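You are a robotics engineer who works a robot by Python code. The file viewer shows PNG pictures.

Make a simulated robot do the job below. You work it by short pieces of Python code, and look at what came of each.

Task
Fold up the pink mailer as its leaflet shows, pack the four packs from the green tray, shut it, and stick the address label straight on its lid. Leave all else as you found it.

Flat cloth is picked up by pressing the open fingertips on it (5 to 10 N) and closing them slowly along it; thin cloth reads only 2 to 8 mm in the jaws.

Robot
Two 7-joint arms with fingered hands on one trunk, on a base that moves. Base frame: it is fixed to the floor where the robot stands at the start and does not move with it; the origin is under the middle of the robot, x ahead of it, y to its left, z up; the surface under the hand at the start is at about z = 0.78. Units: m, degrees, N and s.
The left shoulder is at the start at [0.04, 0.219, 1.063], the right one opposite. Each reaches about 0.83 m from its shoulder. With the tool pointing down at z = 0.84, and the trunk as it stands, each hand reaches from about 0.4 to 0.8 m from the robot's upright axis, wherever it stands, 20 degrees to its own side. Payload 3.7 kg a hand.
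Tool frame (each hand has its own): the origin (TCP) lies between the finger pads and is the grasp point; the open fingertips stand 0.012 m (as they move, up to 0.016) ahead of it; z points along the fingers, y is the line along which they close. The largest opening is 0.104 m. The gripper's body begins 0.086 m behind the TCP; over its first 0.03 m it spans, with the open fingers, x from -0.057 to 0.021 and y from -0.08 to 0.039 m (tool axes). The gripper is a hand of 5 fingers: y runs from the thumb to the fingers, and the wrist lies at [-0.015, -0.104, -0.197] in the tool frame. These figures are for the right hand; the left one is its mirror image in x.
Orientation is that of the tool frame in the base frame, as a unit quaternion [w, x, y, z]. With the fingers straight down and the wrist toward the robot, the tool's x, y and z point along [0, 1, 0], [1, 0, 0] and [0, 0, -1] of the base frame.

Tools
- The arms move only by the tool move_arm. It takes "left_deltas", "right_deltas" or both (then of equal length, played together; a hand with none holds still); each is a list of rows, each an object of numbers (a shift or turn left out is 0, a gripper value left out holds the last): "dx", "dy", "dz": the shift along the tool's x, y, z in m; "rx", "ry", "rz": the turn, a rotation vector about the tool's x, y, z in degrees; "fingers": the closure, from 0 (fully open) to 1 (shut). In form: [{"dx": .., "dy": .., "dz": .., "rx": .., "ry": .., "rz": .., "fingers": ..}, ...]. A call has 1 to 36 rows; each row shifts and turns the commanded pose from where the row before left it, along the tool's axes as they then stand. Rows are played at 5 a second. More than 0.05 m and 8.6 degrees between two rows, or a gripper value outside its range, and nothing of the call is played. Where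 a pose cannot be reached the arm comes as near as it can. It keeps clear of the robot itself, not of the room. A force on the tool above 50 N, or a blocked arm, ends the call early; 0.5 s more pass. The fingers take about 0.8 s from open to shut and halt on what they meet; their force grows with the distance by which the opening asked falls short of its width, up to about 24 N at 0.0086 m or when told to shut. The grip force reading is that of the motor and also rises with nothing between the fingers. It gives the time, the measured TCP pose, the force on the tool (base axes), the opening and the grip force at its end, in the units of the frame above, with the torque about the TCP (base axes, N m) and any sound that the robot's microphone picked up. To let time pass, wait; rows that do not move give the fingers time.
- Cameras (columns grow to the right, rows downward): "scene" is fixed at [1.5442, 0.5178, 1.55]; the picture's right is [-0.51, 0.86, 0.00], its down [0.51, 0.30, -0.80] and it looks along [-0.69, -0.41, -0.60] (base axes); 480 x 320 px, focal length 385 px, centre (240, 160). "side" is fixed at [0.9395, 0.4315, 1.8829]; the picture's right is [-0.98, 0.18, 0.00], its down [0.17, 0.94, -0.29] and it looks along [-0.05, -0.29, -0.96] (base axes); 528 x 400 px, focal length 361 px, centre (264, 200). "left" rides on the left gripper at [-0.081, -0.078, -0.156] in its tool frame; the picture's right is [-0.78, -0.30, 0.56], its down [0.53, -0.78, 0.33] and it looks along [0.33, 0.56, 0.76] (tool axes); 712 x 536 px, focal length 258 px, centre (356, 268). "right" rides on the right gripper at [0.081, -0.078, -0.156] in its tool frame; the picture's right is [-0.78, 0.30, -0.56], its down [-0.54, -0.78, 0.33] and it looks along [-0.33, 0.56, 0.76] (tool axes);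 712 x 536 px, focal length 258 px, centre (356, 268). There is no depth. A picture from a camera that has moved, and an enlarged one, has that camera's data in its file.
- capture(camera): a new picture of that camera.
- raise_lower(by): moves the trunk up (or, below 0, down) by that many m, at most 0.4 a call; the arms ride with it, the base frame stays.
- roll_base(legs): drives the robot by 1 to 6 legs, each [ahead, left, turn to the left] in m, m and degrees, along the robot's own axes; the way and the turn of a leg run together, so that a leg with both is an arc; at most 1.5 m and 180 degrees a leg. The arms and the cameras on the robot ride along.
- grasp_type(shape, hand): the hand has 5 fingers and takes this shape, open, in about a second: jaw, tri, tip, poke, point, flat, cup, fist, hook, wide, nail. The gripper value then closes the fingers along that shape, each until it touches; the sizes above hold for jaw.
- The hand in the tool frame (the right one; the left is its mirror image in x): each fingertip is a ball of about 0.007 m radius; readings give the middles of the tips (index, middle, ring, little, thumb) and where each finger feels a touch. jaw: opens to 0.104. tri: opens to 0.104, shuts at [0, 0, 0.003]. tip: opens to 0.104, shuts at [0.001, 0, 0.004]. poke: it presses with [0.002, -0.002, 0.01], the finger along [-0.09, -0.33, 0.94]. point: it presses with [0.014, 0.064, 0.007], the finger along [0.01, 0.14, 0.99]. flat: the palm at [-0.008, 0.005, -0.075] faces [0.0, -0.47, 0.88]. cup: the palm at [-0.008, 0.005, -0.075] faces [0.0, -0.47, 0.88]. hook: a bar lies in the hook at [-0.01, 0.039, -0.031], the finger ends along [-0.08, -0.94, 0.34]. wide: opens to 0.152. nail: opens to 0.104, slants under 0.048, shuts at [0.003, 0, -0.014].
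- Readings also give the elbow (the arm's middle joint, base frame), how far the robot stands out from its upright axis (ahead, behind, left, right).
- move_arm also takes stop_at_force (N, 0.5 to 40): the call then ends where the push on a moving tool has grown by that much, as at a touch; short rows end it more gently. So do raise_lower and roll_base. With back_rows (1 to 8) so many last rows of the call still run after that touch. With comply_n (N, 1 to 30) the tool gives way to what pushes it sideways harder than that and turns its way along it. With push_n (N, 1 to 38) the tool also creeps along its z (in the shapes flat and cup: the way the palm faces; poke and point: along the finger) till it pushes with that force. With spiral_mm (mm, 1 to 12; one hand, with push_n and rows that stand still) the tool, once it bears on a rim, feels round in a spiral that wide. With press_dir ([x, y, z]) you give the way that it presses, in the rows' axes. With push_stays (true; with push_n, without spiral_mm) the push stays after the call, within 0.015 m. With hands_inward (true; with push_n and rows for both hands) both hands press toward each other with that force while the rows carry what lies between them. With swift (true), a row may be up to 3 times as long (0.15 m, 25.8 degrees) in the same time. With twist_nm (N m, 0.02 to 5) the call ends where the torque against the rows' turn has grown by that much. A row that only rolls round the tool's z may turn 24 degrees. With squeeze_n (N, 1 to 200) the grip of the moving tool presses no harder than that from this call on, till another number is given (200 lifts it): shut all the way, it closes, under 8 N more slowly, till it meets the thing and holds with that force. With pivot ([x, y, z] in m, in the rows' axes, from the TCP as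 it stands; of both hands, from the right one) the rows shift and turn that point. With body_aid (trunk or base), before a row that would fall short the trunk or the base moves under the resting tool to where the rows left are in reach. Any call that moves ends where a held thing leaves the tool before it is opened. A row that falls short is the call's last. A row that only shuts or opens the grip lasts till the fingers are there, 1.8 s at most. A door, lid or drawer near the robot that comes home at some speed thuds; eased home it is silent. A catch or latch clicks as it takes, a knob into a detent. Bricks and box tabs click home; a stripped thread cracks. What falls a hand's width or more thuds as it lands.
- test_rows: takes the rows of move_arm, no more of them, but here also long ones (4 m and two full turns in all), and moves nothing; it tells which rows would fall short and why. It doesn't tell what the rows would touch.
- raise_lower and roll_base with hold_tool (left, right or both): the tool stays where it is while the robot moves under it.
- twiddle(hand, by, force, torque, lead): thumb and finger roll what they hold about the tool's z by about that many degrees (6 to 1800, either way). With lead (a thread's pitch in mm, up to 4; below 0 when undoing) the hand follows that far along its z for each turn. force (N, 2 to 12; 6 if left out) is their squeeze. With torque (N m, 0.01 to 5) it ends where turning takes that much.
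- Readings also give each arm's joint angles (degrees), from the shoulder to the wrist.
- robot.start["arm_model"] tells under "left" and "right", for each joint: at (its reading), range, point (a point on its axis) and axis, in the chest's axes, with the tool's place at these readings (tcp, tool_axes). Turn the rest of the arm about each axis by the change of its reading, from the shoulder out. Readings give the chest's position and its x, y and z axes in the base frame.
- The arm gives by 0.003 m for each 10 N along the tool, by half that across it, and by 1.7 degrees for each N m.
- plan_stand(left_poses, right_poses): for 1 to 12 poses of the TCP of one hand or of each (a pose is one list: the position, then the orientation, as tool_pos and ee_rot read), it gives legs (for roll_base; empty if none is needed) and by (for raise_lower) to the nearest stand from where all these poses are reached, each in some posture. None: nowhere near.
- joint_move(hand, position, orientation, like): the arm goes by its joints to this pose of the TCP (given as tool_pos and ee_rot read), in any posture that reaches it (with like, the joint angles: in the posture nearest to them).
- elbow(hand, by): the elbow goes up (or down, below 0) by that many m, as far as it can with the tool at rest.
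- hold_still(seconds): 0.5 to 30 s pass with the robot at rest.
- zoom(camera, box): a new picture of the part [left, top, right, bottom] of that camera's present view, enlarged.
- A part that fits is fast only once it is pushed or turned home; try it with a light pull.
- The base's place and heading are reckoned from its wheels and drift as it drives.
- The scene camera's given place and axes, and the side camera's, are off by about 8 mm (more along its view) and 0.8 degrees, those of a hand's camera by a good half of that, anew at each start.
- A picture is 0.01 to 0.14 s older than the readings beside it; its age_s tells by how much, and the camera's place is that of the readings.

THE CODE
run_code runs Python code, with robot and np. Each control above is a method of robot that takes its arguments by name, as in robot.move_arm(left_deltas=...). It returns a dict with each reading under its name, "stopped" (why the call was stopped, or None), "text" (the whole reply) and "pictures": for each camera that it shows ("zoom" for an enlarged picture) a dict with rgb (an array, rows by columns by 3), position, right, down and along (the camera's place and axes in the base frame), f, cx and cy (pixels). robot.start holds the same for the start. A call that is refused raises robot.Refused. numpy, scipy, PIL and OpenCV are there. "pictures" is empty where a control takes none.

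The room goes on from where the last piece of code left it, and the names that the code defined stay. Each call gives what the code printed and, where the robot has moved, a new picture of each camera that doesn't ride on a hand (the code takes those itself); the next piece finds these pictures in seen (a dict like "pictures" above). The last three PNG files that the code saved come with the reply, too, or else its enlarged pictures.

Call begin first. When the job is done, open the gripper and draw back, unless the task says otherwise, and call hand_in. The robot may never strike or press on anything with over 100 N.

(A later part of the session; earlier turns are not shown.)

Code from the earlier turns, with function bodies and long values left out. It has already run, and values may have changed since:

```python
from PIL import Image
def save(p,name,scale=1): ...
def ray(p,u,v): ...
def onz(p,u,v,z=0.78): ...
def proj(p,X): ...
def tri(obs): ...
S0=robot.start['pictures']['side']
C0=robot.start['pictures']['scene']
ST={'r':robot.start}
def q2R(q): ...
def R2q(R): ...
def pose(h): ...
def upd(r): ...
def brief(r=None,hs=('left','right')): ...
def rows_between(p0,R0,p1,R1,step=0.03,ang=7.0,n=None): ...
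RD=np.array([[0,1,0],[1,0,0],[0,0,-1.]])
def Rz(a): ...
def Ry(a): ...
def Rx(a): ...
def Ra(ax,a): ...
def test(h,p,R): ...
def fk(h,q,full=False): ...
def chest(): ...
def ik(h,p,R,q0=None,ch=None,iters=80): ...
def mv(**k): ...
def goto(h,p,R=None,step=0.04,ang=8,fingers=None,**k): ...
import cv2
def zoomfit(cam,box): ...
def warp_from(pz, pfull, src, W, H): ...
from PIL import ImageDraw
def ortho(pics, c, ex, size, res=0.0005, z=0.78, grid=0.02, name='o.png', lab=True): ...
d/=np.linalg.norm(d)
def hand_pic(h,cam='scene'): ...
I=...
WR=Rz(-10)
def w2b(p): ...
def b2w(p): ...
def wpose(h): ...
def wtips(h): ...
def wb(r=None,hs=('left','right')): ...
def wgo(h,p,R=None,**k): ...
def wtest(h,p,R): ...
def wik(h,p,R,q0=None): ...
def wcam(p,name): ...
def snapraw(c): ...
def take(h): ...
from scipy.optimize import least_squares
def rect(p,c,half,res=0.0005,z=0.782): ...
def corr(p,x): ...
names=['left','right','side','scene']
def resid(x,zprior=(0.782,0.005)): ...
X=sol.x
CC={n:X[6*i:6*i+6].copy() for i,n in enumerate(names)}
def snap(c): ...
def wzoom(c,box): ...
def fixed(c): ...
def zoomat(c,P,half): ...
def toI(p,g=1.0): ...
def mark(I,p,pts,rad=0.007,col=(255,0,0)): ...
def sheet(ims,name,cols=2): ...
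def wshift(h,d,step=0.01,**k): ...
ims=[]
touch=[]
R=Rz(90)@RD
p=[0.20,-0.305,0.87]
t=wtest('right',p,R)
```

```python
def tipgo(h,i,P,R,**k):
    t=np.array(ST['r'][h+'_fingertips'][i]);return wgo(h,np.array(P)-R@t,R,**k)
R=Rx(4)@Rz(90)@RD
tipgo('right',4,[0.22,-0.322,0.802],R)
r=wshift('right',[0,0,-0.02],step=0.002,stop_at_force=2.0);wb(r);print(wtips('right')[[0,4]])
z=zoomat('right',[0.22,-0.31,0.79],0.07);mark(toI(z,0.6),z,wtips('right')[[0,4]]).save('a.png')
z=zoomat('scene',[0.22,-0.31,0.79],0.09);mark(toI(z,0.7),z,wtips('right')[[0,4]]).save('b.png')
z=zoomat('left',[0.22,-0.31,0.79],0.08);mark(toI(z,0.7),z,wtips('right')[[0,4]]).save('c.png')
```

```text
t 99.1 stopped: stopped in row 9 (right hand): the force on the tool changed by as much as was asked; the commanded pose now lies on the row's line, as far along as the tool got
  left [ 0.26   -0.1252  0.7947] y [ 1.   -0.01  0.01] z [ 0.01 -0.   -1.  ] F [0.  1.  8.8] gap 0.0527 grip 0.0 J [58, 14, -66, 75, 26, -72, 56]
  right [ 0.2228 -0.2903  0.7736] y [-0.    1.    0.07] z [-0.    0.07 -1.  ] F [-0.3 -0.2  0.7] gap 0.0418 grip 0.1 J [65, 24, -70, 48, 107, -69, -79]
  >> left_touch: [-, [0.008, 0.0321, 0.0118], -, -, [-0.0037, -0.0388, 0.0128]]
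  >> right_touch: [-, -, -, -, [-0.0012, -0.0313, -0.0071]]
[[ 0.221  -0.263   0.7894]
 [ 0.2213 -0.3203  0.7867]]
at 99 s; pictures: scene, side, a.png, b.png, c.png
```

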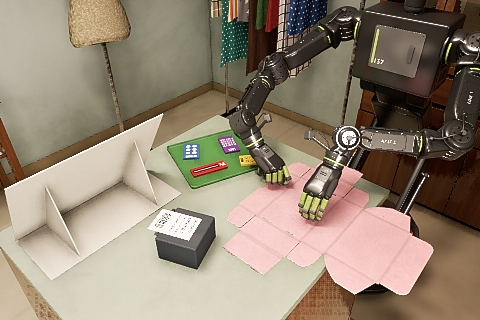

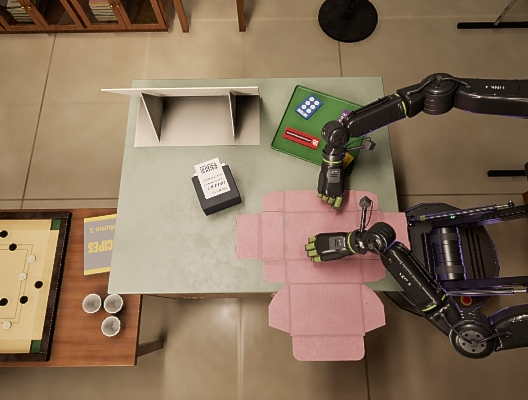

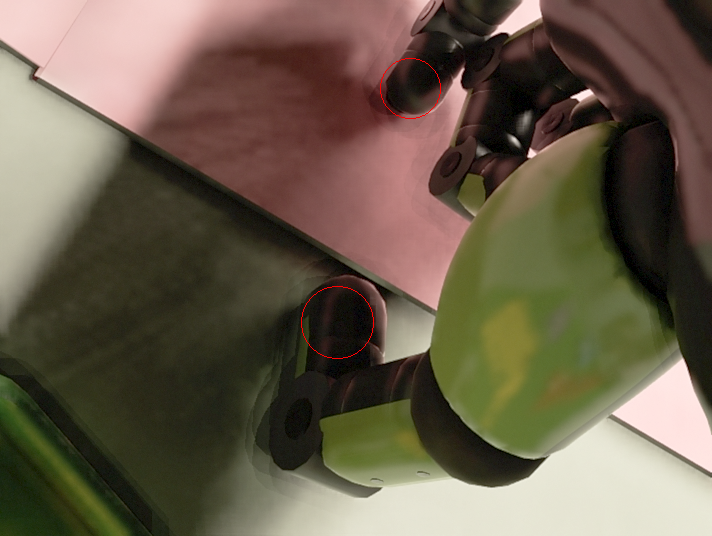

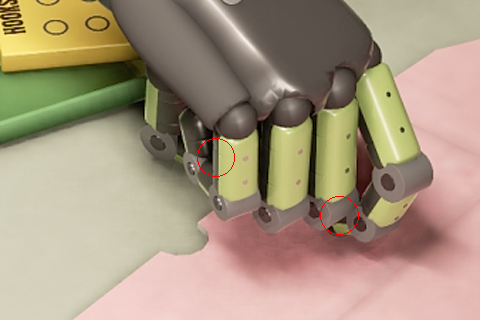

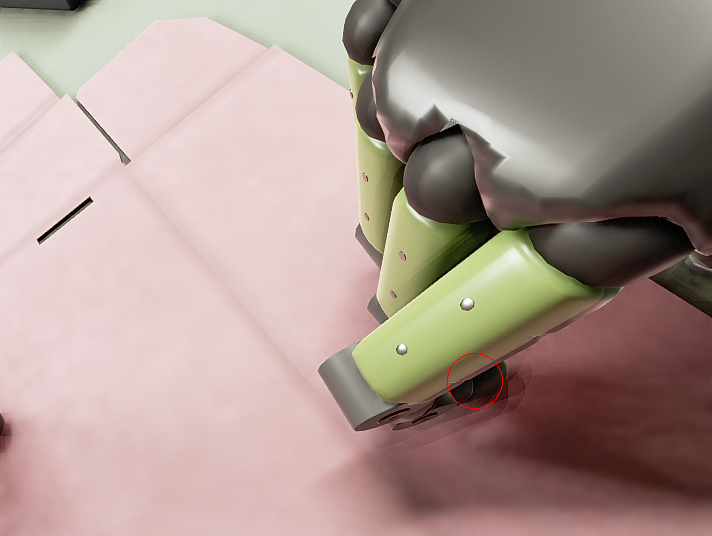

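```python
for k in range(3):
    r=wshift('right',[0,0.005,0],step=0.0015,push_n=2.5);wb(r,['right']);print(wtips('right')[[0,4]].tolist())
    F=WR.T@np.array(r['right_ft_force'])
    if F[1]<-6: break
z=zoomat('right',[0.22,-0.31,0.79],0.07);mark(toI(z,0.6),z,wtips('right')[[0,4]]).save('a.png')
z=zoomat('scene',[0.26,-0.29,0.79],0.15);mark(toI(z,0.7),z,wtips('right')[[0,4]]).save('b.png')
```

```text
t 100.4 stopped: None
  right [ 0.2228 -0.2869  0.7748] y [-0.    1.    0.07] z [ 0.    0.07 -1.  ] F [ 0.6 -0.4  3.1] gap 0.0418 grip 0.0 J [65, 24, -70, 48, 107, -69, -78]
  >> left_touch: [-, [0.0091, 0.0328, 0.0125], -, -, [-0.0038, -0.0377, 0.0119]]
  >> right_touch: [[0.0044, 0.0247, -0.0073], -, -, -, [-0.0018, -0.0316, -0.0074]]
[[0.220990755927203, -0.2595838680536229, 0.7905975568323758], [0.2213066258310547, -0.3168322133230383, 0.7878869867599301]]
t 101.7 stopped: None
  right [ 0.2222 -0.2815  0.7747] y [-0.    1.    0.07] z [-0.    0.07 -1.  ] F [ 0.6 -0.9  1.8] gap 0.0426 grip 0.1 J [65, 23, -70, 49, 107, -68, -78]
  >> left_touch: [-, [0.0085, 0.0316, 0.0121], -, -, [-0.0052, -0.0364, 0.0107]]
  >> right_touch: [-, -, -, -, [-0.0026, -0.0268, -0.0076]]
[[0.220378087264523, -0.2542111782991256, 0.7904963676061335], [0.22069246118408187, -0.3114599741186503, 0.7877951556090713]]
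t 103.0 stopped: None
  right [ 0.2228 -0.279   0.7752] y [0.   1.   0.07] z [ 0.    0.07 -1.  ] F [-0.7 -6.3  1.6] gap 0.0423 grip 0.0 J [65, 23, -70, 48, 106, -68, -78]
  >> left_touch: [-, [0.0079, 0.0304, 0.0113], -, -, [-0.0031, -0.0378, 0.0118]]
  >> right_touch: [-, -, -, -, [0.0, -0.0262, -0.0069]]
[[0.22108522494005092, -0.2517227020380059, 0.7909428632233544], [0.22108500315960045, -0.3102405589745622, 0.7877616025450164]]
at 103 s; pictures: scene, side, a.png, b.png
```

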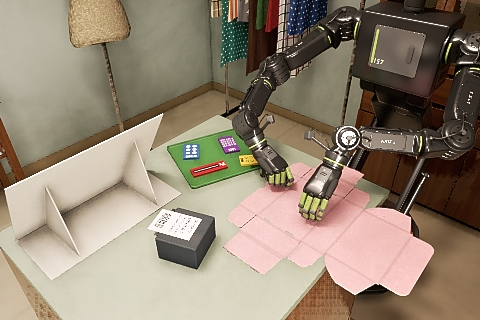

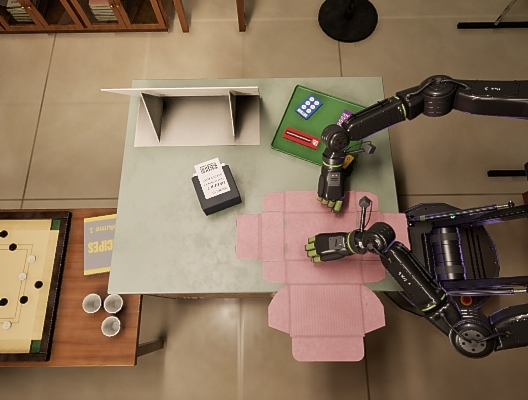

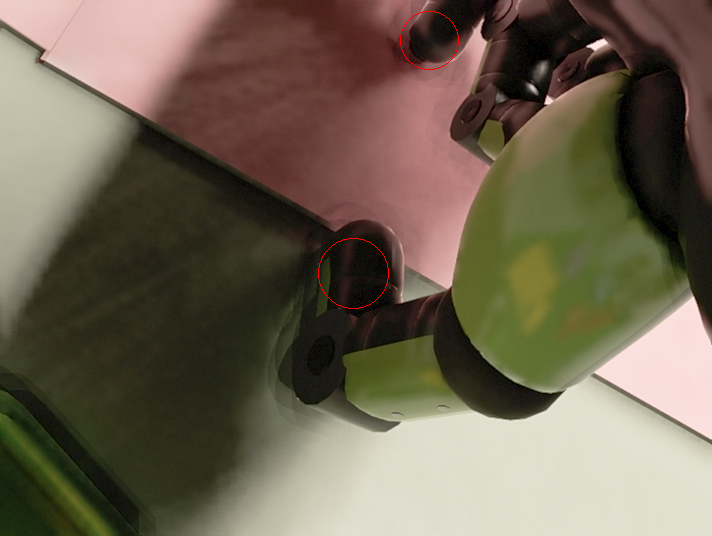

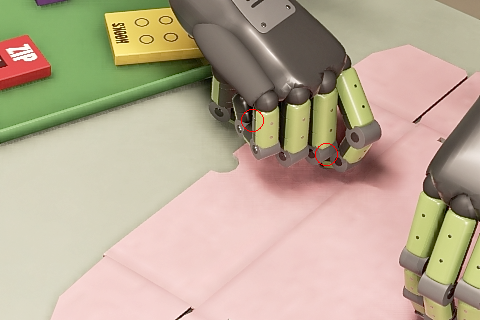

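```python
wshift('right',[0,-0.004,0.002]);wshift('right',[0,-0.005,0.07],step=0.02)
wgo('right',[0.10,-0.40,0.93],Rz(30)@Ry(-10)@RD)
r=wshift('left',[-0.04,0,0],step=0.008,push_n=5,push_stays=True);wb(r)
def top(c=(0.2,-0.1),size=(0.7,0.62),z=0.783,res=0.001,name='o.png',grid=0.05):
    p=fixed('side');a=np.array([proj(p,[c[0]+i*size[0]/2,c[1]+j*size[1]/2,z]) for i in(-1,1) for j in(-1,1)])
    b=[max(0,a[:,0].min()),max(0,a[:,1].min()),min(528,a[:,0].max()),min(400,a[:,1].max())]
    zz=wzoom('side',b);ortho([zz],c,(0,-1),(size[1],size[0]),res=res,z=z,grid=grid,name=name);return zz
top()
```

```text
t 108.7 stopped: None
  left [ 0.2195 -0.1245  0.7949] y [ 1. -0. -0.] z [-0. -0. -1.] F [ 1.6 -0.2  4.7] gap 0.0513 grip 0.1 J [55, 18, -66, 86, 24, -77, 60]
  right [ 0.0995 -0.4003  0.9301] y [0.85 0.49 0.17] z [ 0.15  0.09 -0.98] F [-0.2 -0.4 -0.4] gap 0.0421 grip 0.1 J [62, 75, -66, 126, 63, -48, 27]
  >> left_touch: [-, [0.0069, 0.0307, 0.0115], -, -, [-0.0042, -0.0358, 0.0122]]
at 109 s; pictures: scene, side, o.png
```

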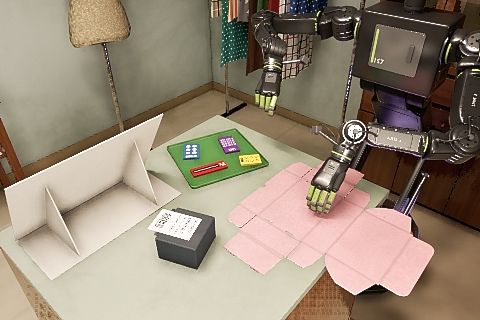

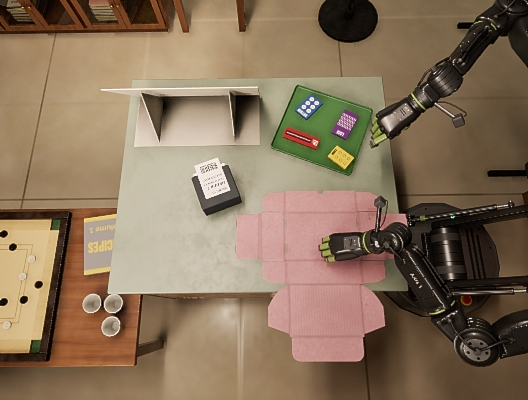

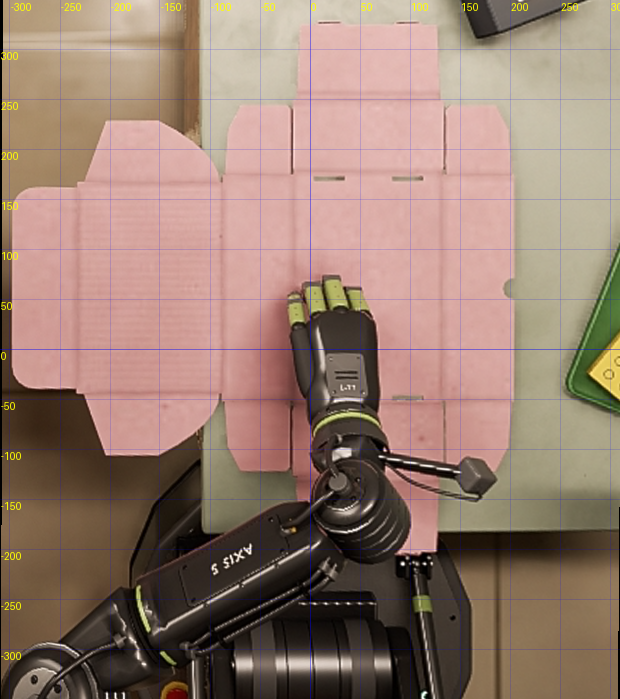

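```python
ZT=0.7795;ZM=ZT+0.0015
BOX=dict(u=0.2618,v=-0.157,yaw=0.,F=0,B=0,L=0,T=0,FN=0,FF=0,BN=0,BF=0,SN=0,SF=0,RN=0,RF=0,IN=0,IF=0,WN=0,WF=0,z=0.)
def Hm(R,t): M=np.eye(4);M[:3,:3]=R;M[:3,3]=t;return M
def frames(b):
    # each panel: local x along hinge, local y outward from hinge, local z = inner face normal
    base=Hm(Rz(b['yaw']),[b['u'],b['v'],ZM+b['z']]);f={'base':base}
    def ch(par,o,rz,a): return f[par]@Hm(Rz(rz)@Rx(a),[o[0],o[1],0])
    f['F']=ch('base',(0,-.075),180,b['F']);f['B']=ch('base',(0,.075),0,b['B'])
    f['L']=ch('B',(0,.072),0,b['L']);f['T']=ch('L',(0,.145),0,b['T'])
    f['BF']=ch('B',(.114,0),-90,b['BF']);f['BN']=ch('B',(-.114,0),90,b['BN'])
    f['FN']=ch('F',(.114,0),-90,b['FN']);f['FF']=ch('F',(-.114,0),90,b['FF'])
    f['WF']=ch('L',(.106,0),-90,b['WF']);f['WN']=ch('L',(-.106,0),90,b['WN'])
    for s,sg in(('N',-1),('F',1)):
        f['S'+s]=ch('base',(sg*.117,0),-90*sg,b['S'+s]);f['R'+s]=ch('S'+s,(0,.072),0,b['R'+s]);f['I'+s]=ch('R'+s,(0,.0075),0,b['I'+s])
    return f
ear=np.array([(.002,0),(.069,0),(.066,.045),(.053,.070),(.006,.070),(.002,.066)])
wing=np.array([(.002,0),(.139,0),(.116,.0625),(.063,.0625),(.035,.046),(.018,.031),(.005,.012)])
mir=np.array([-1,1])
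def rectp(w,h): return np.array([(-w,0),(w,0),(w,h),(-w,h)])
POLY={'base':np.array([(-.117,-.075),(.117,-.075),(.117,.075),(-.117,.075)]),'F':rectp(.114,.0715),'B':rectp(.114,.072),'L':rectp(.106,.145),
 'T':np.array([(-.1015,0),(.1015,0),(.1015,.047),(.096,.060),(.083,.066),(-.083,.066),(-.096,.060),(-.1015,.047)]),
 'BN':ear,'FF':ear,'BF':ear*mir,'FN':ear*mir,'WN':wing,'WF':wing*mir}
for s in 'NF':
    POLY['S'+s]=rectp(.076,.072);POLY['R'+s]=rectp(.072,.0075);POLY['I'+s]=np.array([(-.072,0),(.072,0),(.069,.070),(-.069,.070)])
def pp(b,n,x,y,z=0): return (frames(b)[n]@np.array([x,y,z,1]))[:3]
def polys(b):
    f=frames(b);return {n:(f[n]@np.c_[P,np.zeros(len(P)),np.ones(len(P))].T).T[:,:3] for n,P in POLY.items()}
def overlay(I,p,b,col=(0,60,255),only=None):
    d=ImageDraw.Draw(I);s=I.width/p['rgb'].shape[1]
    for n,P in polys(b).items():
        if only and n not in only: continue
        if ((P-p['position'])@p['along']).min()<0.02: continue
        q=[tuple(proj(p,X)*s) for X in P];d.line(q+[q[0]],fill=col,width=1)
    return I
MCP=np.array([(.010,.028,-.080),(-.009,.032,-.078),(-.028,.026,-.081),(-.045,.017,-.087)]);FL=[(.046,.0256,.015),(.048,.029,.015),(.046,.027,.015),(.042,.021,.014)]
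def finger(m,t,L,k=0.8):
    d=t[1:]-m[1:];D=np.linalg.norm(d);a=np.linspace(0,2.0,100)
    ex=L[0]+L[1]*np.cos(a)+L[2]*np.cos(a*(1+k));ey=L[1]*np.sin(a)+L[2]*np.sin(a*(1+k));i=np.argmin(abs(np.hypot(ex,ey)-D))
    return a[i],np.arctan2(ey[i],ex[i]),np.arctan2(d[0],d[1])
def handsph(h,tips):
    tips=np.array(tips,float)*([1,1,1] if h=='right' else [-1,1,1]);S=[]
    def seg(a,b,r0,r1,n,l):
        for s in np.linspace(0,1,n): S.append((*(a+(b-a)*s),r0+(r1-r0)*s,l))
    for i in range(5):
        m,L,sg,k=(MCP[i],FL[i],1,0.8) if i<4 else (np.array([0.002,-.028,-.094]),(.047,.033,.021),-1,1.3)
        a,off,dirn=finger(m,tips[i],L,k);a0=dirn+sg*off
        p1=m+L[0]*np.array([0,np.sin(a0),np.cos(a0)]);p2=p1+L[1]*np.array([0,np.sin(a0-sg*a),np.cos(a0-sg*a)])
        p1[0]=(m[0]+tips[i][0])/2;p2[0]=tips[i][0]*.8+m[0]*.2
        if i<4: seg(m,p1,.010,.0085,5,i);seg(p1,p2,.0085,.0075,4,i);seg(p2,tips[i],.0075,.007,3,i)
        else: seg(m,p1,.016,.012,5,i);seg(p1,p2,.011,.009,4,i);seg(p2,tips[i],.009,.0085,3,i)
    for x in(.004,-.018,-.040): seg(np.array([x,.018,-.088]),np.array([-.015+(x+.018)*.55,-.045,-.125]),.016,.022,6,5)
    seg(np.array([-.015,-.058,-.135]),np.array([-.015,-.105,-.197]),.034,.045,4,6)
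    seg(np.array([.02,-.08,-.16]),np.array([.085,-.085,-.166]),.008,.008,5,7);S.append((.085,-.085,-.166,.022,7))
    S=np.array(S)
    if h=='left': S[:,0]*=-1
    return S
LBL=['index','middle','ring','little','thumb','palm','wrist','cam']
def wsph(h,p,R,tips=None):
    S=handsph(h,ST['r'][h+'_fingertips'] if tips is None else tips).copy();S[:,:3]=np.array(p)+S[:,:3]@R.T;return S
from matplotlib.path import Path as MP
def pdist(P,Q):
    a=P;b=np.roll(P,-1,0);ab=b-a;t=np.clip(((Q[:,None,:2]-a)*ab).sum(-1)/(ab*ab).sum(-1),0,1)
    d=np.linalg.norm(Q[:,None,:2]-(a+t[...,None]*ab),axis=-1).min(1);d[MP(P).contains_points(Q[:,:2])]=0;return np.hypot(d,Q[:,2])
def clear(S,b,lim=0.008):
    f=frames(b);out=[]
    for n,P in POLY.items():
        Q=(S[:,:3]-f[n][:3,3])@f[n][:3,:3];d=pdist(P,Q)-S[:,3]-0.0015
        for l in range(8):
            m=S[:,4]==l
            if d[m].min()<lim: out.append(f"{n}:{LBL[l]}:{d[m].min()*1000:.0f}")
    on=(S[:,0]+S[:,3]>0.015)&(S[:,1]-S[:,3]<0.012)
    if on.any():
        dd=np.sqrt(np.maximum(0.015-S[:,0],0)**2+np.maximum(S[:,1]-0.012,0)**2+np.maximum(S[:,2]-ZT,0)**2)-S[:,3];i=dd.argmin()
        if dd[i]<lim: out.append(f"table:{LBL[int(S[i,4])]}:{dd[i]*1000:.0f}")
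    return out
def hh(S1,S2):
    d=np.linalg.norm(S1[:,None,:3]-S2[None,:,:3],axis=-1)-S1[:,3,None]-S2[None,:,3];i,j=np.unravel_index(d.argmin(),d.shape);return f"{LBL[int(S1[i,4])]}-{LBL[int(S2[j,4])]}:{d.min()*1000:.0f}"
z=zoomat('scene',[0.25,-0.12,0.85],0.36);I=overlay(toI(z).resize((960,640)),z,BOX);d=ImageDraw.Draw(I)
for h in('left','right'):
    for s in wsph(h,*wpose(h)):
        u,v=proj(z,s[:3])*2;r_=2*s[3]*z['f']/((s[:3]-z['position'])@z['along']);d.ellipse([u-r_,v-r_,u+r_,v+r_],outline=(255,255,0))
I.save('a.png')
```

```text
Traceback (most recent call last):
  File "code24", line 61, in <module>
    from matplotlib.path import Path as MP
ModuleNotFoundError: No module named 'matplotlib'
at 109 s; pictures: none, as the robot has not moved
```

```python
def pdist(P,Q):
    a=P;b=np.roll(P,-1,0);ab=b-a;rel=Q[:,None,:2]-a;t=np.clip((rel*ab).sum(-1)/(ab*ab).sum(-1),0,1)
    d=np.linalg.norm(rel-t[...,None]*ab,axis=-1).min(1);cr=ab[:,0]*rel[...,1]-ab[:,1]*rel[...,0]
    d[(cr>=0).all(1)|(cr<=0).all(1)]=0;return np.hypot(d,Q[:,2])
def clear(S,b,lim=0.008):
    f=frames(b);out=[]
    for n,P in POLY.items():
        Q=(S[:,:3]-f[n][:3,3])@f[n][:3,:3];d=pdist(P,Q)-S[:,3]-0.0015
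        for l in range(8):
            m=S[:,4]==l
            if d[m].min()<lim: out.append(f"{n}:{LBL[l]}:{d[m].min()*1000:.0f}")
    dd=np.sqrt(np.maximum(0.015-S[:,0],0)**2+np.maximum(S[:,1]-0.012,0)**2+np.maximum(S[:,2]-ZT,0)**2)-S[:,3];i=dd.argmin()
    if dd[i]<lim: out.append(f"table:{LBL[int(S[i,4])]}:{dd[i]*1000:.0f}")
    return out
def hh(S1,S2):
    d=np.linalg.norm(S1[:,None,:3]-S2[None,:,:3],axis=-1)-S1[:,3,None]-S2[None,:,3];i,j=np.unravel_index(d.argmin(),d.shape);return f"{LBL[int(S1[i,4])]}-{LBL[int(S2[j,4])]}:{d.min()*1000:.0f}"
z=zoomat('scene',[0.2,-0.12,0.88],0.36);I=overlay(toI(z).resize((960,640)),z,BOX);d=ImageDraw.Draw(I)
for h in('left','right'):
    for s in wsph(h,*wpose(h)):
        u,v=proj(z,s[:3])*2;r_=2*s[3]*z['f']/((s[:3]-z['position'])@z['along']);d.ellipse([u-r_,v-r_,u+r_,v+r_],outline=(255,255,0))
I.save('a.png')
```

```text
at 109 s; pictures: a.png
```

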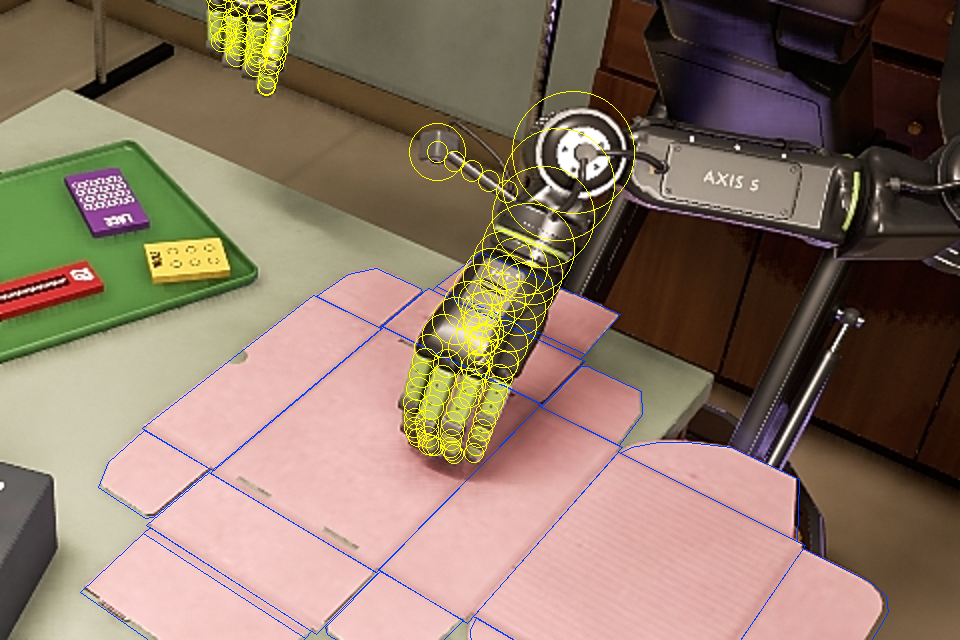

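```python
wshift('left',[0,0,0.08],step=0.02)
wgo('left',[0.12,0.16,0.92],Ry(-20)@RD,fingers=0)
upd(robot.grasp_type(shape='flat',hand='left'));upd(robot.grasp_type(shape='jaw',hand='right'));mv(right_deltas=[{'fingers':0.0},{}])
print(ST['r']['left_fingertips'],ST['r']['right_fingertips'])
def frame_from(fdir,pn,tf,tn):
    # rotation taking tool vectors tf (finger direction), tn (normal) to world fdir, pn
    def B(a,b): a=np.array(a,float);a/=np.linalg.norm(a);b=np.array(b,float);b=b-a*(a@b);b/=np.linalg.norm(b);return np.c_[a,b,np.cross(a,b)]
    return B(fdir,pn)@B(tf,tn).T
FD=[0,0.88,0.47];PN=[0,-0.47,0.88]
Rhold=Rx(-2)@Rz(85)@RD;tm=np.array(ST['r']['right_fingertips'][1]);phold=np.array([0.235,-0.152,ZT+0.003+0.007])-Rhold@tm
SR=wsph('right',phold,Rhold);print(wtest('right',phold,Rhold))
def lidpose(th,d,U=0.225,inc=18,off=0.0085):
    Rr=Rx(th);R=Rr@frame_from(Ry(-inc)@[1,0,0],[0,0,1],FD,PN)
    P=np.array([U,BOX['v']+.075,ZM])+Rr@np.array([0,d,-off]);return P-R@np.array(ST['r']['left_fingertips'][1]),R
q=None
for th,d in [(-10,.165),(0,.165),(20,.165),(40,.15),(60,.12),(80,.10),(100,.10),(120,.10),(130,.10)]:
    p,R=lidpose(th,d);b=dict(BOX,B=max(th,0));q,e,ea,el=wik('left',p,R,q)
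    print(th,p,q.round(),round(e,3),round(ea),clear(wsph('left',p,R),b),clear(SR,b),hh(SR,wsph('left',p,R)))
```

```text
[[-0.0112, 0.0925, -0.0193], [0.0098, 0.1068, -0.0187], [0.0329, 0.0969, -0.0244], [0.055, 0.0755, -0.0362], [-0.0402, 0.0563, -0.0476]] [[0.0056, 0.059, 0.0034], [-0.0107, 0.0588, 0.0042], [-0.0281, 0.0592, 0.0015], [-0.0431, 0.0558, -0.0192], [0.0001, -0.0601, 0.003]]
every row is in reach
-10 [0.1231 0.0951 0.7789] [  27.    7.  -76.   15.  -98. -102.    1.] 0.0 0 ['table:wrist:1'] ['base:index:1', 'base:middle:0', 'base:ring:3', 'F:thumb:4', 'table:middle:3'] index-little:178
0 [0.1231 0.0928 0.8097] [  24.   20.  -69.   39. -112.  -95.  -17.] 0.0 0 ['L:index:-2', 'L:middle:-0', 'L:ring:4'] ['base:index:1', 'base:middle:0', 'base:ring:3', 'F:thumb:4', 'table:middle:3'] index-little:178
20 [0.1231 0.0725 0.8677] [  26.   37.  -75.   64. -116.  -84.  -40.] 0.0 0 ['L:index:-2', 'L:middle:0', 'L:ring:4'] ['base:index:1', 'base:middle:0', 'base:ring:3', 'F:thumb:4', 'table:middle:3'] middle-little:175
40 [0.1231 0.022  0.9057] [  33.   47.  -82.   82. -115.  -70.  -61.] 0.0 0 ['L:index:-2', 'L:middle:0', 'L:ring:4'] ['base:index:1', 'base:middle:0', 'base:ring:3', 'F:thumb:4', 'table:middle:3'] middle-little:151
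60 [ 0.1231 -0.0419  0.9077] [  38.   51.  -86.   93. -112.  -53.  -81.] 0.0 0 ['L:index:-2', 'L:middle:0', 'L:ring:4'] ['base:index:1', 'base:middle:0', 'base:ring:3', 'F:thumb:4', 'table:middle:3'] middle-little:114
80 [ 0.1231 -0.0911  0.8941] [  38.   52.  -80.  101. -105.  -32. -105.] 0.0 0 ['B:ring:5', 'L:index:-2', 'L:middle:-0', 'L:ring:4'] ['base:index:1', 'base:middle:0', 'base:ring:3', 'F:thumb:4', 'table:middle:3'] middle-ring:82
100 [ 0.1231 -0.1293  0.8842] [  64.   50. -107.  110.  -63.  -33. -147.] 0.0 0 ['B:ring:5', 'L:index:-2', 'L:middle:0', 'L:ring:4'] ['base:index:1', 'base:middle:0', 'base:ring:3', 'F:thumb:4', 'table:middle:3'] middle-ring:59
120 [ 0.1231 -0.1617  0.8618] [  94.   31. -139.  115.  -33.  -49. -161.] 0.0 0 ['B:ring:5', 'L:index:-2', 'L:middle:0', 'L:ring:4'] ['base:index:1', 'base:middle:0', 'base:ring:3', 'F:thumb:4', 'table:middle:3'] index-index:27
130 [ 0.1231 -0.1745  0.8467] [ 101.   20. -146.  115.  -20.  -52. -166.] 0.0 0 ['B:ring:5', 'L:index:-2', 'L:middle:-0', 'L:ring:4'] ['base:index:1', 'base:middle:0', 'base:ring:3', 'F:thumb:4', 'L:index:2', 'L:middle:1', 'L:ring:5', 'L:palm:-2', 'T:wrist:-5', 'table:middle:3'] index-index:6
at 115 s; pictures: scene, side
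```

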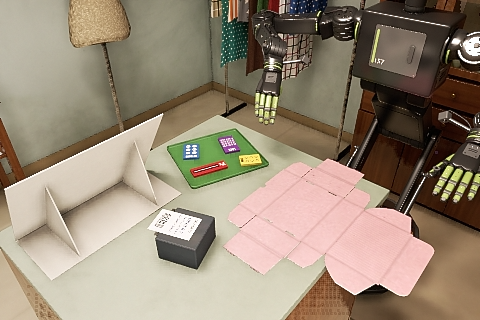

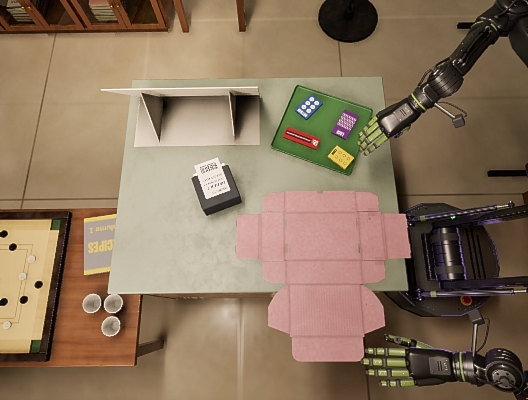

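```python
def lidpose(th,d,roll,U=0.22,inc=25,gap=0.0):
    Rr=Rx(th);f=Rr@Ry(-inc)@[1,0,0];R=frame_from(f,Rx(roll)@[0,0,1],FD,PN)
    P=np.array([U,BOX['v']+.075,ZM])+Rr@np.array([0,d,0]);p=P-R@np.array(ST['r']['left_fingertips'][1])
    n=Rr@[0,0,1];S=wsph('left',p,R);S=S[S[:,4]<4];m=((S[:,:3]-P)@n+S[:,3]).max()
    return p-n*(m+0.0015+gap),R
q=None
for th,d,roll in [(-8,.18,70),(0,.18,70),(20,.17,75),(40,.15,80),(60,.13,90),(80,.11,100),(100,.10,110),(115,.10,115),(125,.10,120)]:
    p,R=lidpose(th,d,roll);b=dict(BOX,B=max(th,0));q,e,ea,el=wik('left',p,R,q)
    print(th,p,q.round(),round(e,3),round(ea),clear(wsph('left',p,R),b),clear(SR,b)[4:-1],hh(SR,wsph('left',p,R)))
wb()
```

```text
-8 [0.1332 0.0277 0.7265] [ 20.   8.  -0.  18. -18.  87. 118.] 0.011 1 [] [] index-index:234
0 [0.1298 0.0376 0.7494] [ 19.  13. -18.  24.  -3.  85. 118.] 0.0 0 ['L:index:-0', 'L:thumb:-0', 'WN:thumb:-5'] [] index-ring:234
20 [0.124  0.0359 0.8045] [ 11.  32. -36.  59.  14.  65. 113.] 0.0 0 ['L:index:0', 'L:thumb:1', 'WN:thumb:-1'] [] middle-ring:215
40 [0.1191 0.0073 0.8485] [ 16.  46. -50.  78.  27.  51. 105.] 0.0 0 ['L:index:-0', 'L:thumb:5', 'WN:thumb:5'] [] middle-ring:180
60 [ 0.1166 -0.0323  0.8705] [ 23.  54. -59.  93.  33.  35.  97.] 0.0 0 ['L:index:-0'] [] middle-ring:141
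80 [ 0.1149 -0.0736  0.8752] [ 30.  55. -64. 102.  40.  17.  89.] 0.0 0 ['L:index:0', 'L:middle:7'] [] middle-middle:101
100 [ 0.1141 -0.1115  0.8742] [ 27.  50. -55. 110.  47.  -7.  77.] 0.0 0 ['L:index:-0', 'L:middle:4'] [] middle-middle:64
115 [ 0.1144 -0.1427  0.8738] [ 21.  40. -43. 113.  42. -28.  75.] 0.0 0 ['B:ring:6', 'L:index:-0', 'L:middle:0', 'L:ring:5'] [] middle-middle:37
125 [ 0.1149 -0.1608  0.8677] [ 20.  33. -39. 114.  36. -40.  75.] 0.0 0 ['B:ring:4', 'L:index:2', 'L:middle:0', 'L:ring:3'] [] middle-middle:20
t 114.6 stopped: None
  left [0.1174 0.1613 0.9178] y [0.94 0.01 0.34] z [ 0.34 -0.01 -0.94] F [-0.2 -0.4  0.1] gap 0.0 grip 0.0 J [34, 84, -48, 129, 27, -48, 67]
  right [ 0.0998 -0.3977  0.9292] y [0.85 0.49 0.17] z [ 0.15  0.09 -0.98] F [-0.1 -0.6  0.3] gap 0.0962 grip 0.1 J [62, 75, -66, 126, 63, -48, 27]
at 115 s; pictures: none, as the robot has not moved
```

```python
def prow(h,wps,step=0.02,ang=7,start=None):
    p0,R0=start or wpose(h);rows=[]
    for w in wps:
        rr=rows_between(p0,R0,np.array(w[0],float),w[1],step,ang)
        if len(w)>2 and w[2] is not None: rr[0]['fingers']=float(w[2])
        rows+=rr;p0,R0=np.array(w[0],float),w[1]
    return rows
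def ptest(h,wps): 
    rows=prow(h,wps,0.05,8.5)
    if len(rows)>36: rows=prow(h,wps,0.15,25)
    return robot.test_rows(**{h+'_deltas':rows})['text'].split('\n')[0]
def path(h,wps,step=0.02,ang=7,check=True,**k):
    if check:
        t=ptest(h,wps)
        if 'short' in t: print('NOT RUN',t);return None
    rows=prow(h,wps,step,ang)
    for i in range(0,len(rows),36):
        r=mv(**{h+'_deltas':rows[i:i+36]},**k)
        if r['stopped']: print('STOP',r['stopped'][:150]);break
    return r
def press(h,n=7,dist=0.025):
    r=wshift(h,[0,0,-dist],step=0.003,stop_at_force=2.5)
    if not r['stopped']: print('no touch');return r
    R=wpose(h)[1];return mv(**{h+'_deltas':[{}]*5},push_n=n,push_stays=True,press_dir=[float(x) for x in R.T@[0,0,-1]])
path('right',[(phold+[0,0,0.08],Rhold),(phold+[0,0,0.012],Rhold)],step=0.04)
r=press('right',8);wb(r)
for th,d,roll,inc in [(-5,.185,50,16),(0,.18,50,16),(20,.17,60,20)]:
    p,R=lidpose(th,d,roll,inc=inc);b=dict(BOX,B=max(th,0));print(th,wik('left',p,R,[20,15,-20,30,0,80,110])[:2],clear(wsph('left',p,R),b,0.012))
p,R=lidpose(-5,.185,50,inc=16)
wp=[([0.02,0.17,0.84],R),([-0.02,0.10,0.76],R),(p+[-0.06,0.01,0],R),(p,R)]
print(ptest('left',wp))
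```

```text
t 123.8 stopped: None
  left [0.1167 0.1629 0.9164] y [0.94 0.01 0.34] z [ 0.34 -0.01 -0.94] F [-0.4 -1.1  1. ] gap 0.0 grip 0.0 J [34, 84, -48, 129, 26, -48, 68]
  right [ 0.2204 -0.2093  0.7954] y [ 0.09  1.   -0.02] z [ 0.01 -0.02 -1.  ] F [-0.2  0.2  6.6] gap 0.0962 grip 0.1 J [66, 18, -71, 56, 94, -64, -58]
  >> right_touch: [-, [-0.0081, 0.0627, 0.0107], -, -, -]
-5 (array([ 15.6018,  19.513 , -40.7946,  35.1282,  26.9517,  79.4828, 129.5034]), np.float64(2.0955000055363631e-16)) ['L:thumb:11', 'WN:thumb:11']
0 (array([ 13.8778,  23.9082, -43.2926,  44.1211,  30.0149,  75.5193, 127.6092]), np.float64(2.603703785810335e-16)) ['L:index:-0', 'L:thumb:-6', 'T:thumb:-1', 'WN:thumb:-5']
20 (array([ 11.9284,  35.2303, -44.6675,  63.336 ,  28.5878,  65.1013, 119.4079]), np.float64(6.206335383118183e-17)) ['L:index:0', 'L:thumb:1', 'T:thumb:5', 'WN:thumb:1']
every row is in reach
at 124 s; pictures: scene, side
```

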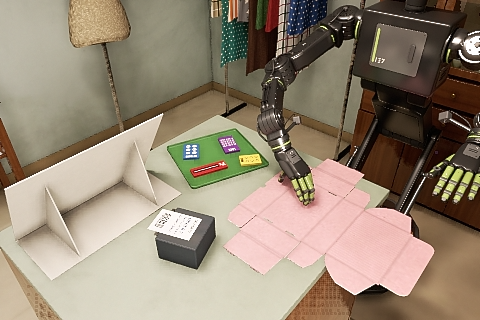

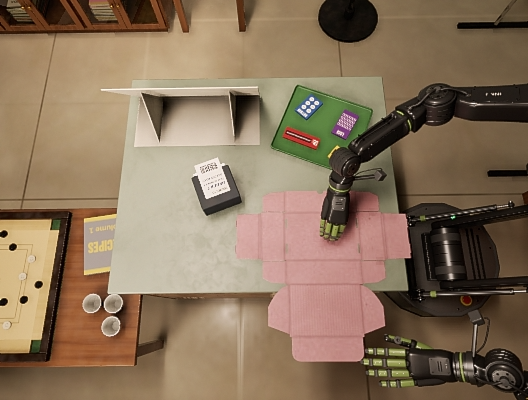

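```python
def lidpose(th,d,roll,U=0.235,inc=25,gap=0.0):
    Rr=Rx(th);f=Rr@Ry(-inc)@[1,0,0];R=frame_from(f,Rx(roll)@[0,0,1],FD,PN)
    P=np.array([U,BOX['v']+.075,ZM])+Rr@np.array([0,d,0]);p=P-R@np.array(ST['r']['left_fingertips'][1])
    n=Rr@[0,0,1];S=wsph('left',p,R);S=S[S[:,4]<5];m=((S[:,:3]-P)@n+S[:,3]).max()
    return p-n*(m+0.0015+gap),R
LP=[(-5,.18,42,17),(0,.18,42,17),(10,.175,50,19),(20,.17,58,21),(32,.16,66,23),(45,.15,75,25),(60,.13,88,25),(80,.11,100,25),(100,.10,110,25),(115,.10,115,25),(125,.10,120,25)]
WP=[lidpose(a,b,c,inc=d) for a,b,c,d in LP]
for (p,R),l in zip(WP[:6],LP): print(l,clear(wsph('left',p,R),dict(BOX,B=max(l[0],0)),0.010))
p,R=WP[0]
wp=[([0.02,0.17,0.84],R),([-0.02,0.10,0.75],R),(p+[-0.06,0.01,0],R),(p,R)]
r=path('left',wp,step=0.03,ang=8)
if r and not r['stopped']:
    wb(r)
    r=path('left',WP[1:6],step=0.01,ang=4,stop_at_force=8);wb(r)
    z=zoomat('scene',[0.2,-0.08,0.88],0.36);overlay(toI(z).resize((960,640)),z,dict(BOX,B=45)).save('a.png')
```

```text
(-5, 0.18, 42, 17) []
(0, 0.18, 42, 17) ['L:index:2', 'L:thumb:0', 'T:thumb:0', 'WN:thumb:2']
(10, 0.175, 50, 19) ['L:index:-0', 'L:thumb:0', 'T:thumb:1', 'WN:thumb:3']
(20, 0.17, 58, 21) ['L:index:0', 'L:thumb:3', 'T:thumb:5', 'WN:thumb:5']
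(32, 0.16, 66, 23) ['L:index:0', 'L:thumb:6', 'WN:thumb:9']
(45, 0.15, 75, 25) ['L:index:0', 'L:middle:9', 'L:thumb:9']
t 134.8 stopped: None
  left [0.1405 0.0543 0.7696] y [ 0.94  0.34 -0.07] z [ 0.27 -0.6   0.75] F [ 0.5  0.7 -0.2] gap 0.0 grip 0.1 J [22, 3, 26, 18, 141, -90, -30]
  right [ 0.2206 -0.2089  0.7952] y [ 0.09  1.   -0.01] z [ 0.01 -0.01 -1.  ] F [-1.6 -0.1  9.1] gap 0.0961 grip 0.0 J [66, 17, -70, 55, 94, -64, -58]
  >> right_touch: [-, [-0.0085, 0.062, 0.0109], -, -, -]
t 140.3 stopped: None
  left [0.1297 0.002  0.8656] y [0.97 0.18 0.18] z [ 0.12 -0.95  0.28] F [-0.6  2.  -1.5] gap 0.096 grip 0.1 J [3, 9, 11, 78, 125, -61, -19]
  right [ 0.2204 -0.2107  0.7965] y [ 0.09  1.   -0.01] z [ 0.01 -0.02 -1.  ] F [-0.6 -2.   7.3] gap 0.0968 grip 0.0 J [66, 18, -70, 56, 94, -64, -58]
  >> left_touch: [-, -, -, -, [-0.0483, 0.0589, -0.0405]]
  >> right_touch: [-, [-0.0082, 0.0613, 0.0107], -, -, -]
at 140 s; pictures: scene, side, a.png
```

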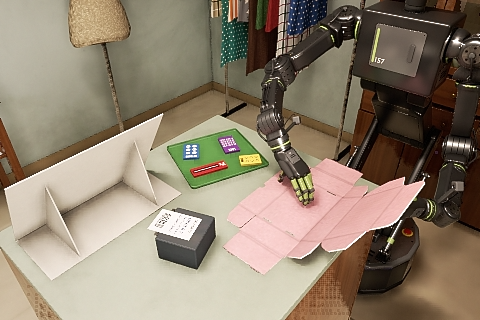

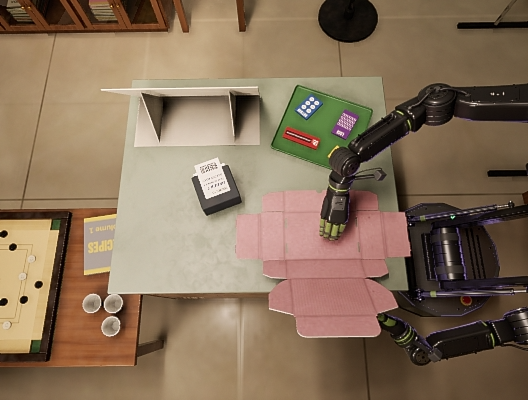

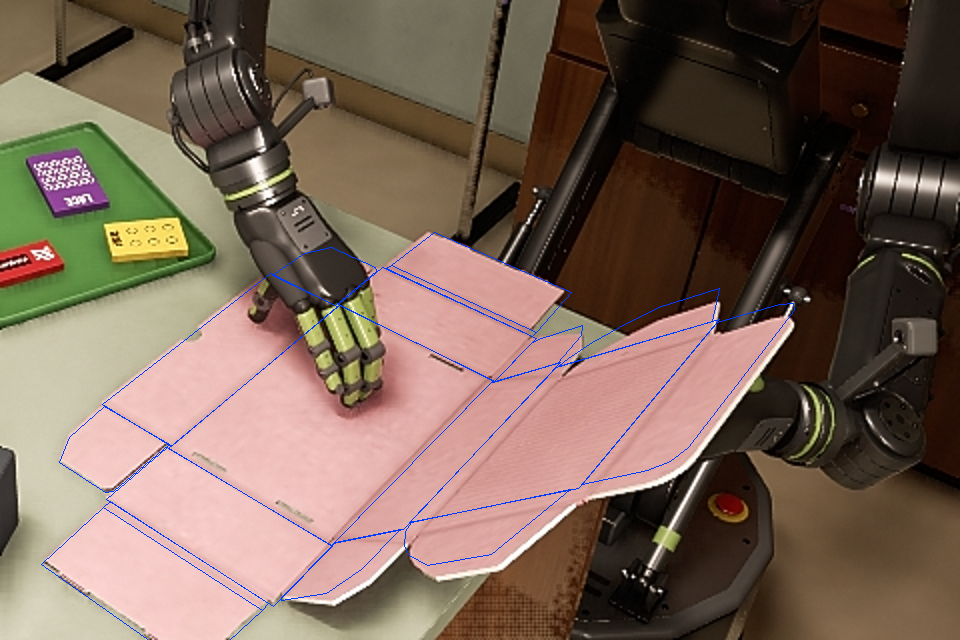

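```python
from scipy import ndimage as ndi
def armsph(h):
    S=wsph(h,*wpose(h));p,R=wpose(h);w=p+R@np.array([-.015 if h=='right' else .015,-.105,-.197]);e=b2w(ST['r'][h+'_elbow'])
    return np.vstack([S]+[[*(w+(e-w)*s),0.05,6] for s in np.linspace(0.1,1,8)])
HINGE={n:0 for n in POLY};HINGE['base']=None
def samples(sp=0.007):
    out=[]
    for n,P in POLY.items():
        for i in range(len(P)):
            a,b=P[i],P[(i+1)%len(P)];m=max(1,int(np.linalg.norm(b-a)/sp))
            crease=n=='base' or i==0 or n[0]=='R' and i==2 or (n in('B','L') ) or (n=='F' and i in(1,3)) or (n[0]=='S' and i==2)
            for s in (np.arange(m)+.5)/m: out.append((n,*(a+(b-a)*s),crease,*( (b-a)/np.linalg.norm(b-a))))
    return out
SM=samples();SMn=np.array([s[0] for s in SM]);SMx=np.array([[s[1],s[2],0,1] for s in SM]);SMc=np.array([s[3] for s in SM]);SMd=np.array([[s[4],s[5],0,0] for s in SM])
def spts(b,A=None):
    A=SMx if A is None else A;f=frames(b);X=np.zeros((len(SM),3))
    for n in POLY: m=SMn==n;X[m]=(A[m]@f[n].T)[:,:3]
    return X
def visible(p,b,X,sph):
    o=p['position'];D=X-o;L=np.linalg.norm(D,axis=1);d=D/L[:,None];vis=np.ones(len(X),bool);f=frames(b)
    for n,P in POLY.items():
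        ol=(o-f[n][:3,3])@f[n][:3,:3];dl=d@f[n][:3,:3];t=-ol[2]/(dl[:,2]+1e-12);Q=ol+t[:,None]*dl;Q[:,2]=0
        vis&=~((t>0)&(t<L-0.006)&(pdist(P,Q)<0.0005))
    c=sph[:,:3]-o;c_ok=np.linalg.norm(c,axis=1)>sph[:,3]+0.012;c=c[c_ok];t=d@c.T;dd=(c*c).sum(1)-t*t
    vis&=~((t>0)&(t<L[:,None])&(dd<(sph[c_ok,3]+0.002)**2)).any(1);return vis
def projN(p,X):
    D=X-p['position'];k=D@p['along'];return np.c_[p['cx']+p['f']*(D@p['right'])/k,p['cy']+p['f']*(D@p['down'])/k],k
def edgemap(p):
    im=np.asarray(p['rgb']).astype(np.uint8);f=cv2.GaussianBlur(im,(0,0),1.0).astype(np.float32)
    pink=((f[...,0]-f[...,1])/(f.sum(-1)+30)>0.04)&(f[...,2]>0.86*f[...,1])&(f[...,0]>45);near=cv2.dilate(pink.astype(np.uint8),np.ones((5,5),np.uint8))>0
    g=f.astype(np.uint8);E=(cv2.Canny(g,18,40)>0)&near
    gx=cv2.Sobel(f,cv2.CV_32F,1,0);gy=cv2.Sobel(f,cv2.CV_32F,0,1);a=0.5*np.arctan2(2*(gx*gy).sum(-1),(gx*gx-gy*gy).sum(-1))+np.pi/2
    out=[]
    for k in range(8):
        m=E&(abs(((a-k*np.pi/8+np.pi/2)%np.pi)-np.pi/2)<np.radians(24));out.append(ndi.distance_transform_edt(~m) if m.any() else np.full(E.shape,99.))
    return np.array(out)
def fit(pics,b,keys,scan=None,verbose=True):
    b=dict(b);sph=np.vstack([armsph('left'),armsph('right')])
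    for p in pics:
        if 'E' not in p: p['E']=edgemap(p)
    sc={k:(0.001 if k in('u','v','z') else 0.4 if k=='yaw' else 1.0) for k in b}
    def prep(b):
        X=spts(b);Dr=spts(b,SMd);out=[]
        for p in pics:
            uv,k=projN(p,X);H,W=p['E'].shape[1:];v=visible(p,b,X,sph)&(k>0.03)&(uv[:,0]>2)&(uv[:,0]<W-3)&(uv[:,1]>2)&(uv[:,1]<H-3)
            t=projN(p,X+0.002*Dr)[0]-uv;o=np.round(np.arctan2(t[:,1],t[:,0])%np.pi/(np.pi/8)).astype(int)%8;out.append((v,o))
        return out
    def dist(b,pre):
        X=spts(b);out=[]
        for p,(v,o) in zip(pics,pre):
            uv,k=projN(p,X[v]);d=ndi.map_coordinates(p['E'],[o[v],uv[:,1]-.5,uv[:,0]-.5],order=1,mode='nearest')*k/p['f']*1000;out.append((d,np.where(SMc[v],0.4,1.0)))
        return np.concatenate([a for a,_ in out]),np.concatenate([a for _,a in out])
    def score(b,s=2.5): d,w=dist(b,prep(b));return -(w*(np.exp(-(d/s)**2/2)-0.3)).sum()
    for k,vals in (scan or {}).items():
        c=[score(dict(b,**{k:x}),3.0) for x in vals];b[k]=float(vals[int(np.argmin(c))])
    for s in(4,2):
        pre=prep(b);x0=np.array([b[k]/sc[k] for k in keys],float)
        def fun(x):
            d,w=dist(dict(b,**{k:(xx+x00)*sc[k] for k,xx,x00 in zip(keys,x,x0)}),pre);return np.r_[np.sqrt(w)*d/np.sqrt(1+(d/s)**2),0.05*x]
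        def jac(x): f0=fun(x);return np.array([(fun(x+0.4*e)-fun(x-0.4*e))/0.8 for e in np.eye(len(x))]).T
        x=least_squares(fun,np.zeros(len(keys)),jac=jac,max_nfev=12,x_scale=3.0).x
        b.update({k:float((xx+x00)*sc[k]) for k,xx,x00 in zip(keys,x,x0)})
    if verbose: print('fit',{k:round(b[k],4 if k in('u','v','z') else 1) for k in keys})
    return b
def overlay(I,p,b,col=(0,60,255)):
    d=ImageDraw.Draw(I);s=I.width/p['rgb'].shape[1];X=spts(b);Dr=spts(b,SMd);v=visible(p,b,X,np.vstack([armsph('left'),armsph('right')]))
    a,k=projN(p,X-0.0018*Dr);c,_=projN(p,X+0.0018*Dr)
    for i in np.where(v&(k>0.03))[0]: d.line([*(a[i]*s),*(c[i]*s)],fill=col,width=1)
    return I
def look(c=None,half=0.33,hands=()):
    c=[BOX['u'],BOX['v'],0.86] if c is None else c
    return [zoomat('scene',c,half),zoomat('side',c,half)]+[snap(h) for h in hands]
def show(pics,b=None,name='a.png',w=760,g=0.9):
    ims=[]
    for p in pics:
        I=toI(p,g);I=I.resize((w,int(I.height*w/I.width)),Image.LANCZOS);ims.append(overlay(I,p,b) if b else I)
    sheet(ims,name,2)
import time
pics=look();t0=time.time();b=fit(pics,dict(BOX,B=40),['u','v','yaw','B','L']);print(time.time()-t0);BOX.update(b)
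r=path('left',WP[4:0:-1],step=0.02,ang=6);wb(r,['left'])
pics=look();b=fit(pics,dict(BOX,L=0),['u','v','yaw','B','L'],scan={'B':np.arange(0,45,2)});BOX.update(b);show(pics,b)
```

```text
fit {'u': 0.2626, 'v': -0.16, 'yaw': 0.4, 'B': 36.7, 'L': 8.3}
0.824444055557251
t 145.6 stopped: None
  left [0.1383 0.0606 0.7842] y [ 0.95  0.32 -0.07] z [ 0.26 -0.61  0.75] F [-0.1 -0.1 -0.1] gap 0.096 grip 0.1 J [16, 3, 22, 33, 143, -84, -24]
  >> right_touch: [-, [-0.0078, 0.061, 0.0116], -, -, -]
fit {'u': 0.2624, 'v': -0.1595, 'yaw': 0.5, 'B': 14.1, 'L': -1.7}
at 146 s; pictures: scene, side, a.png
```

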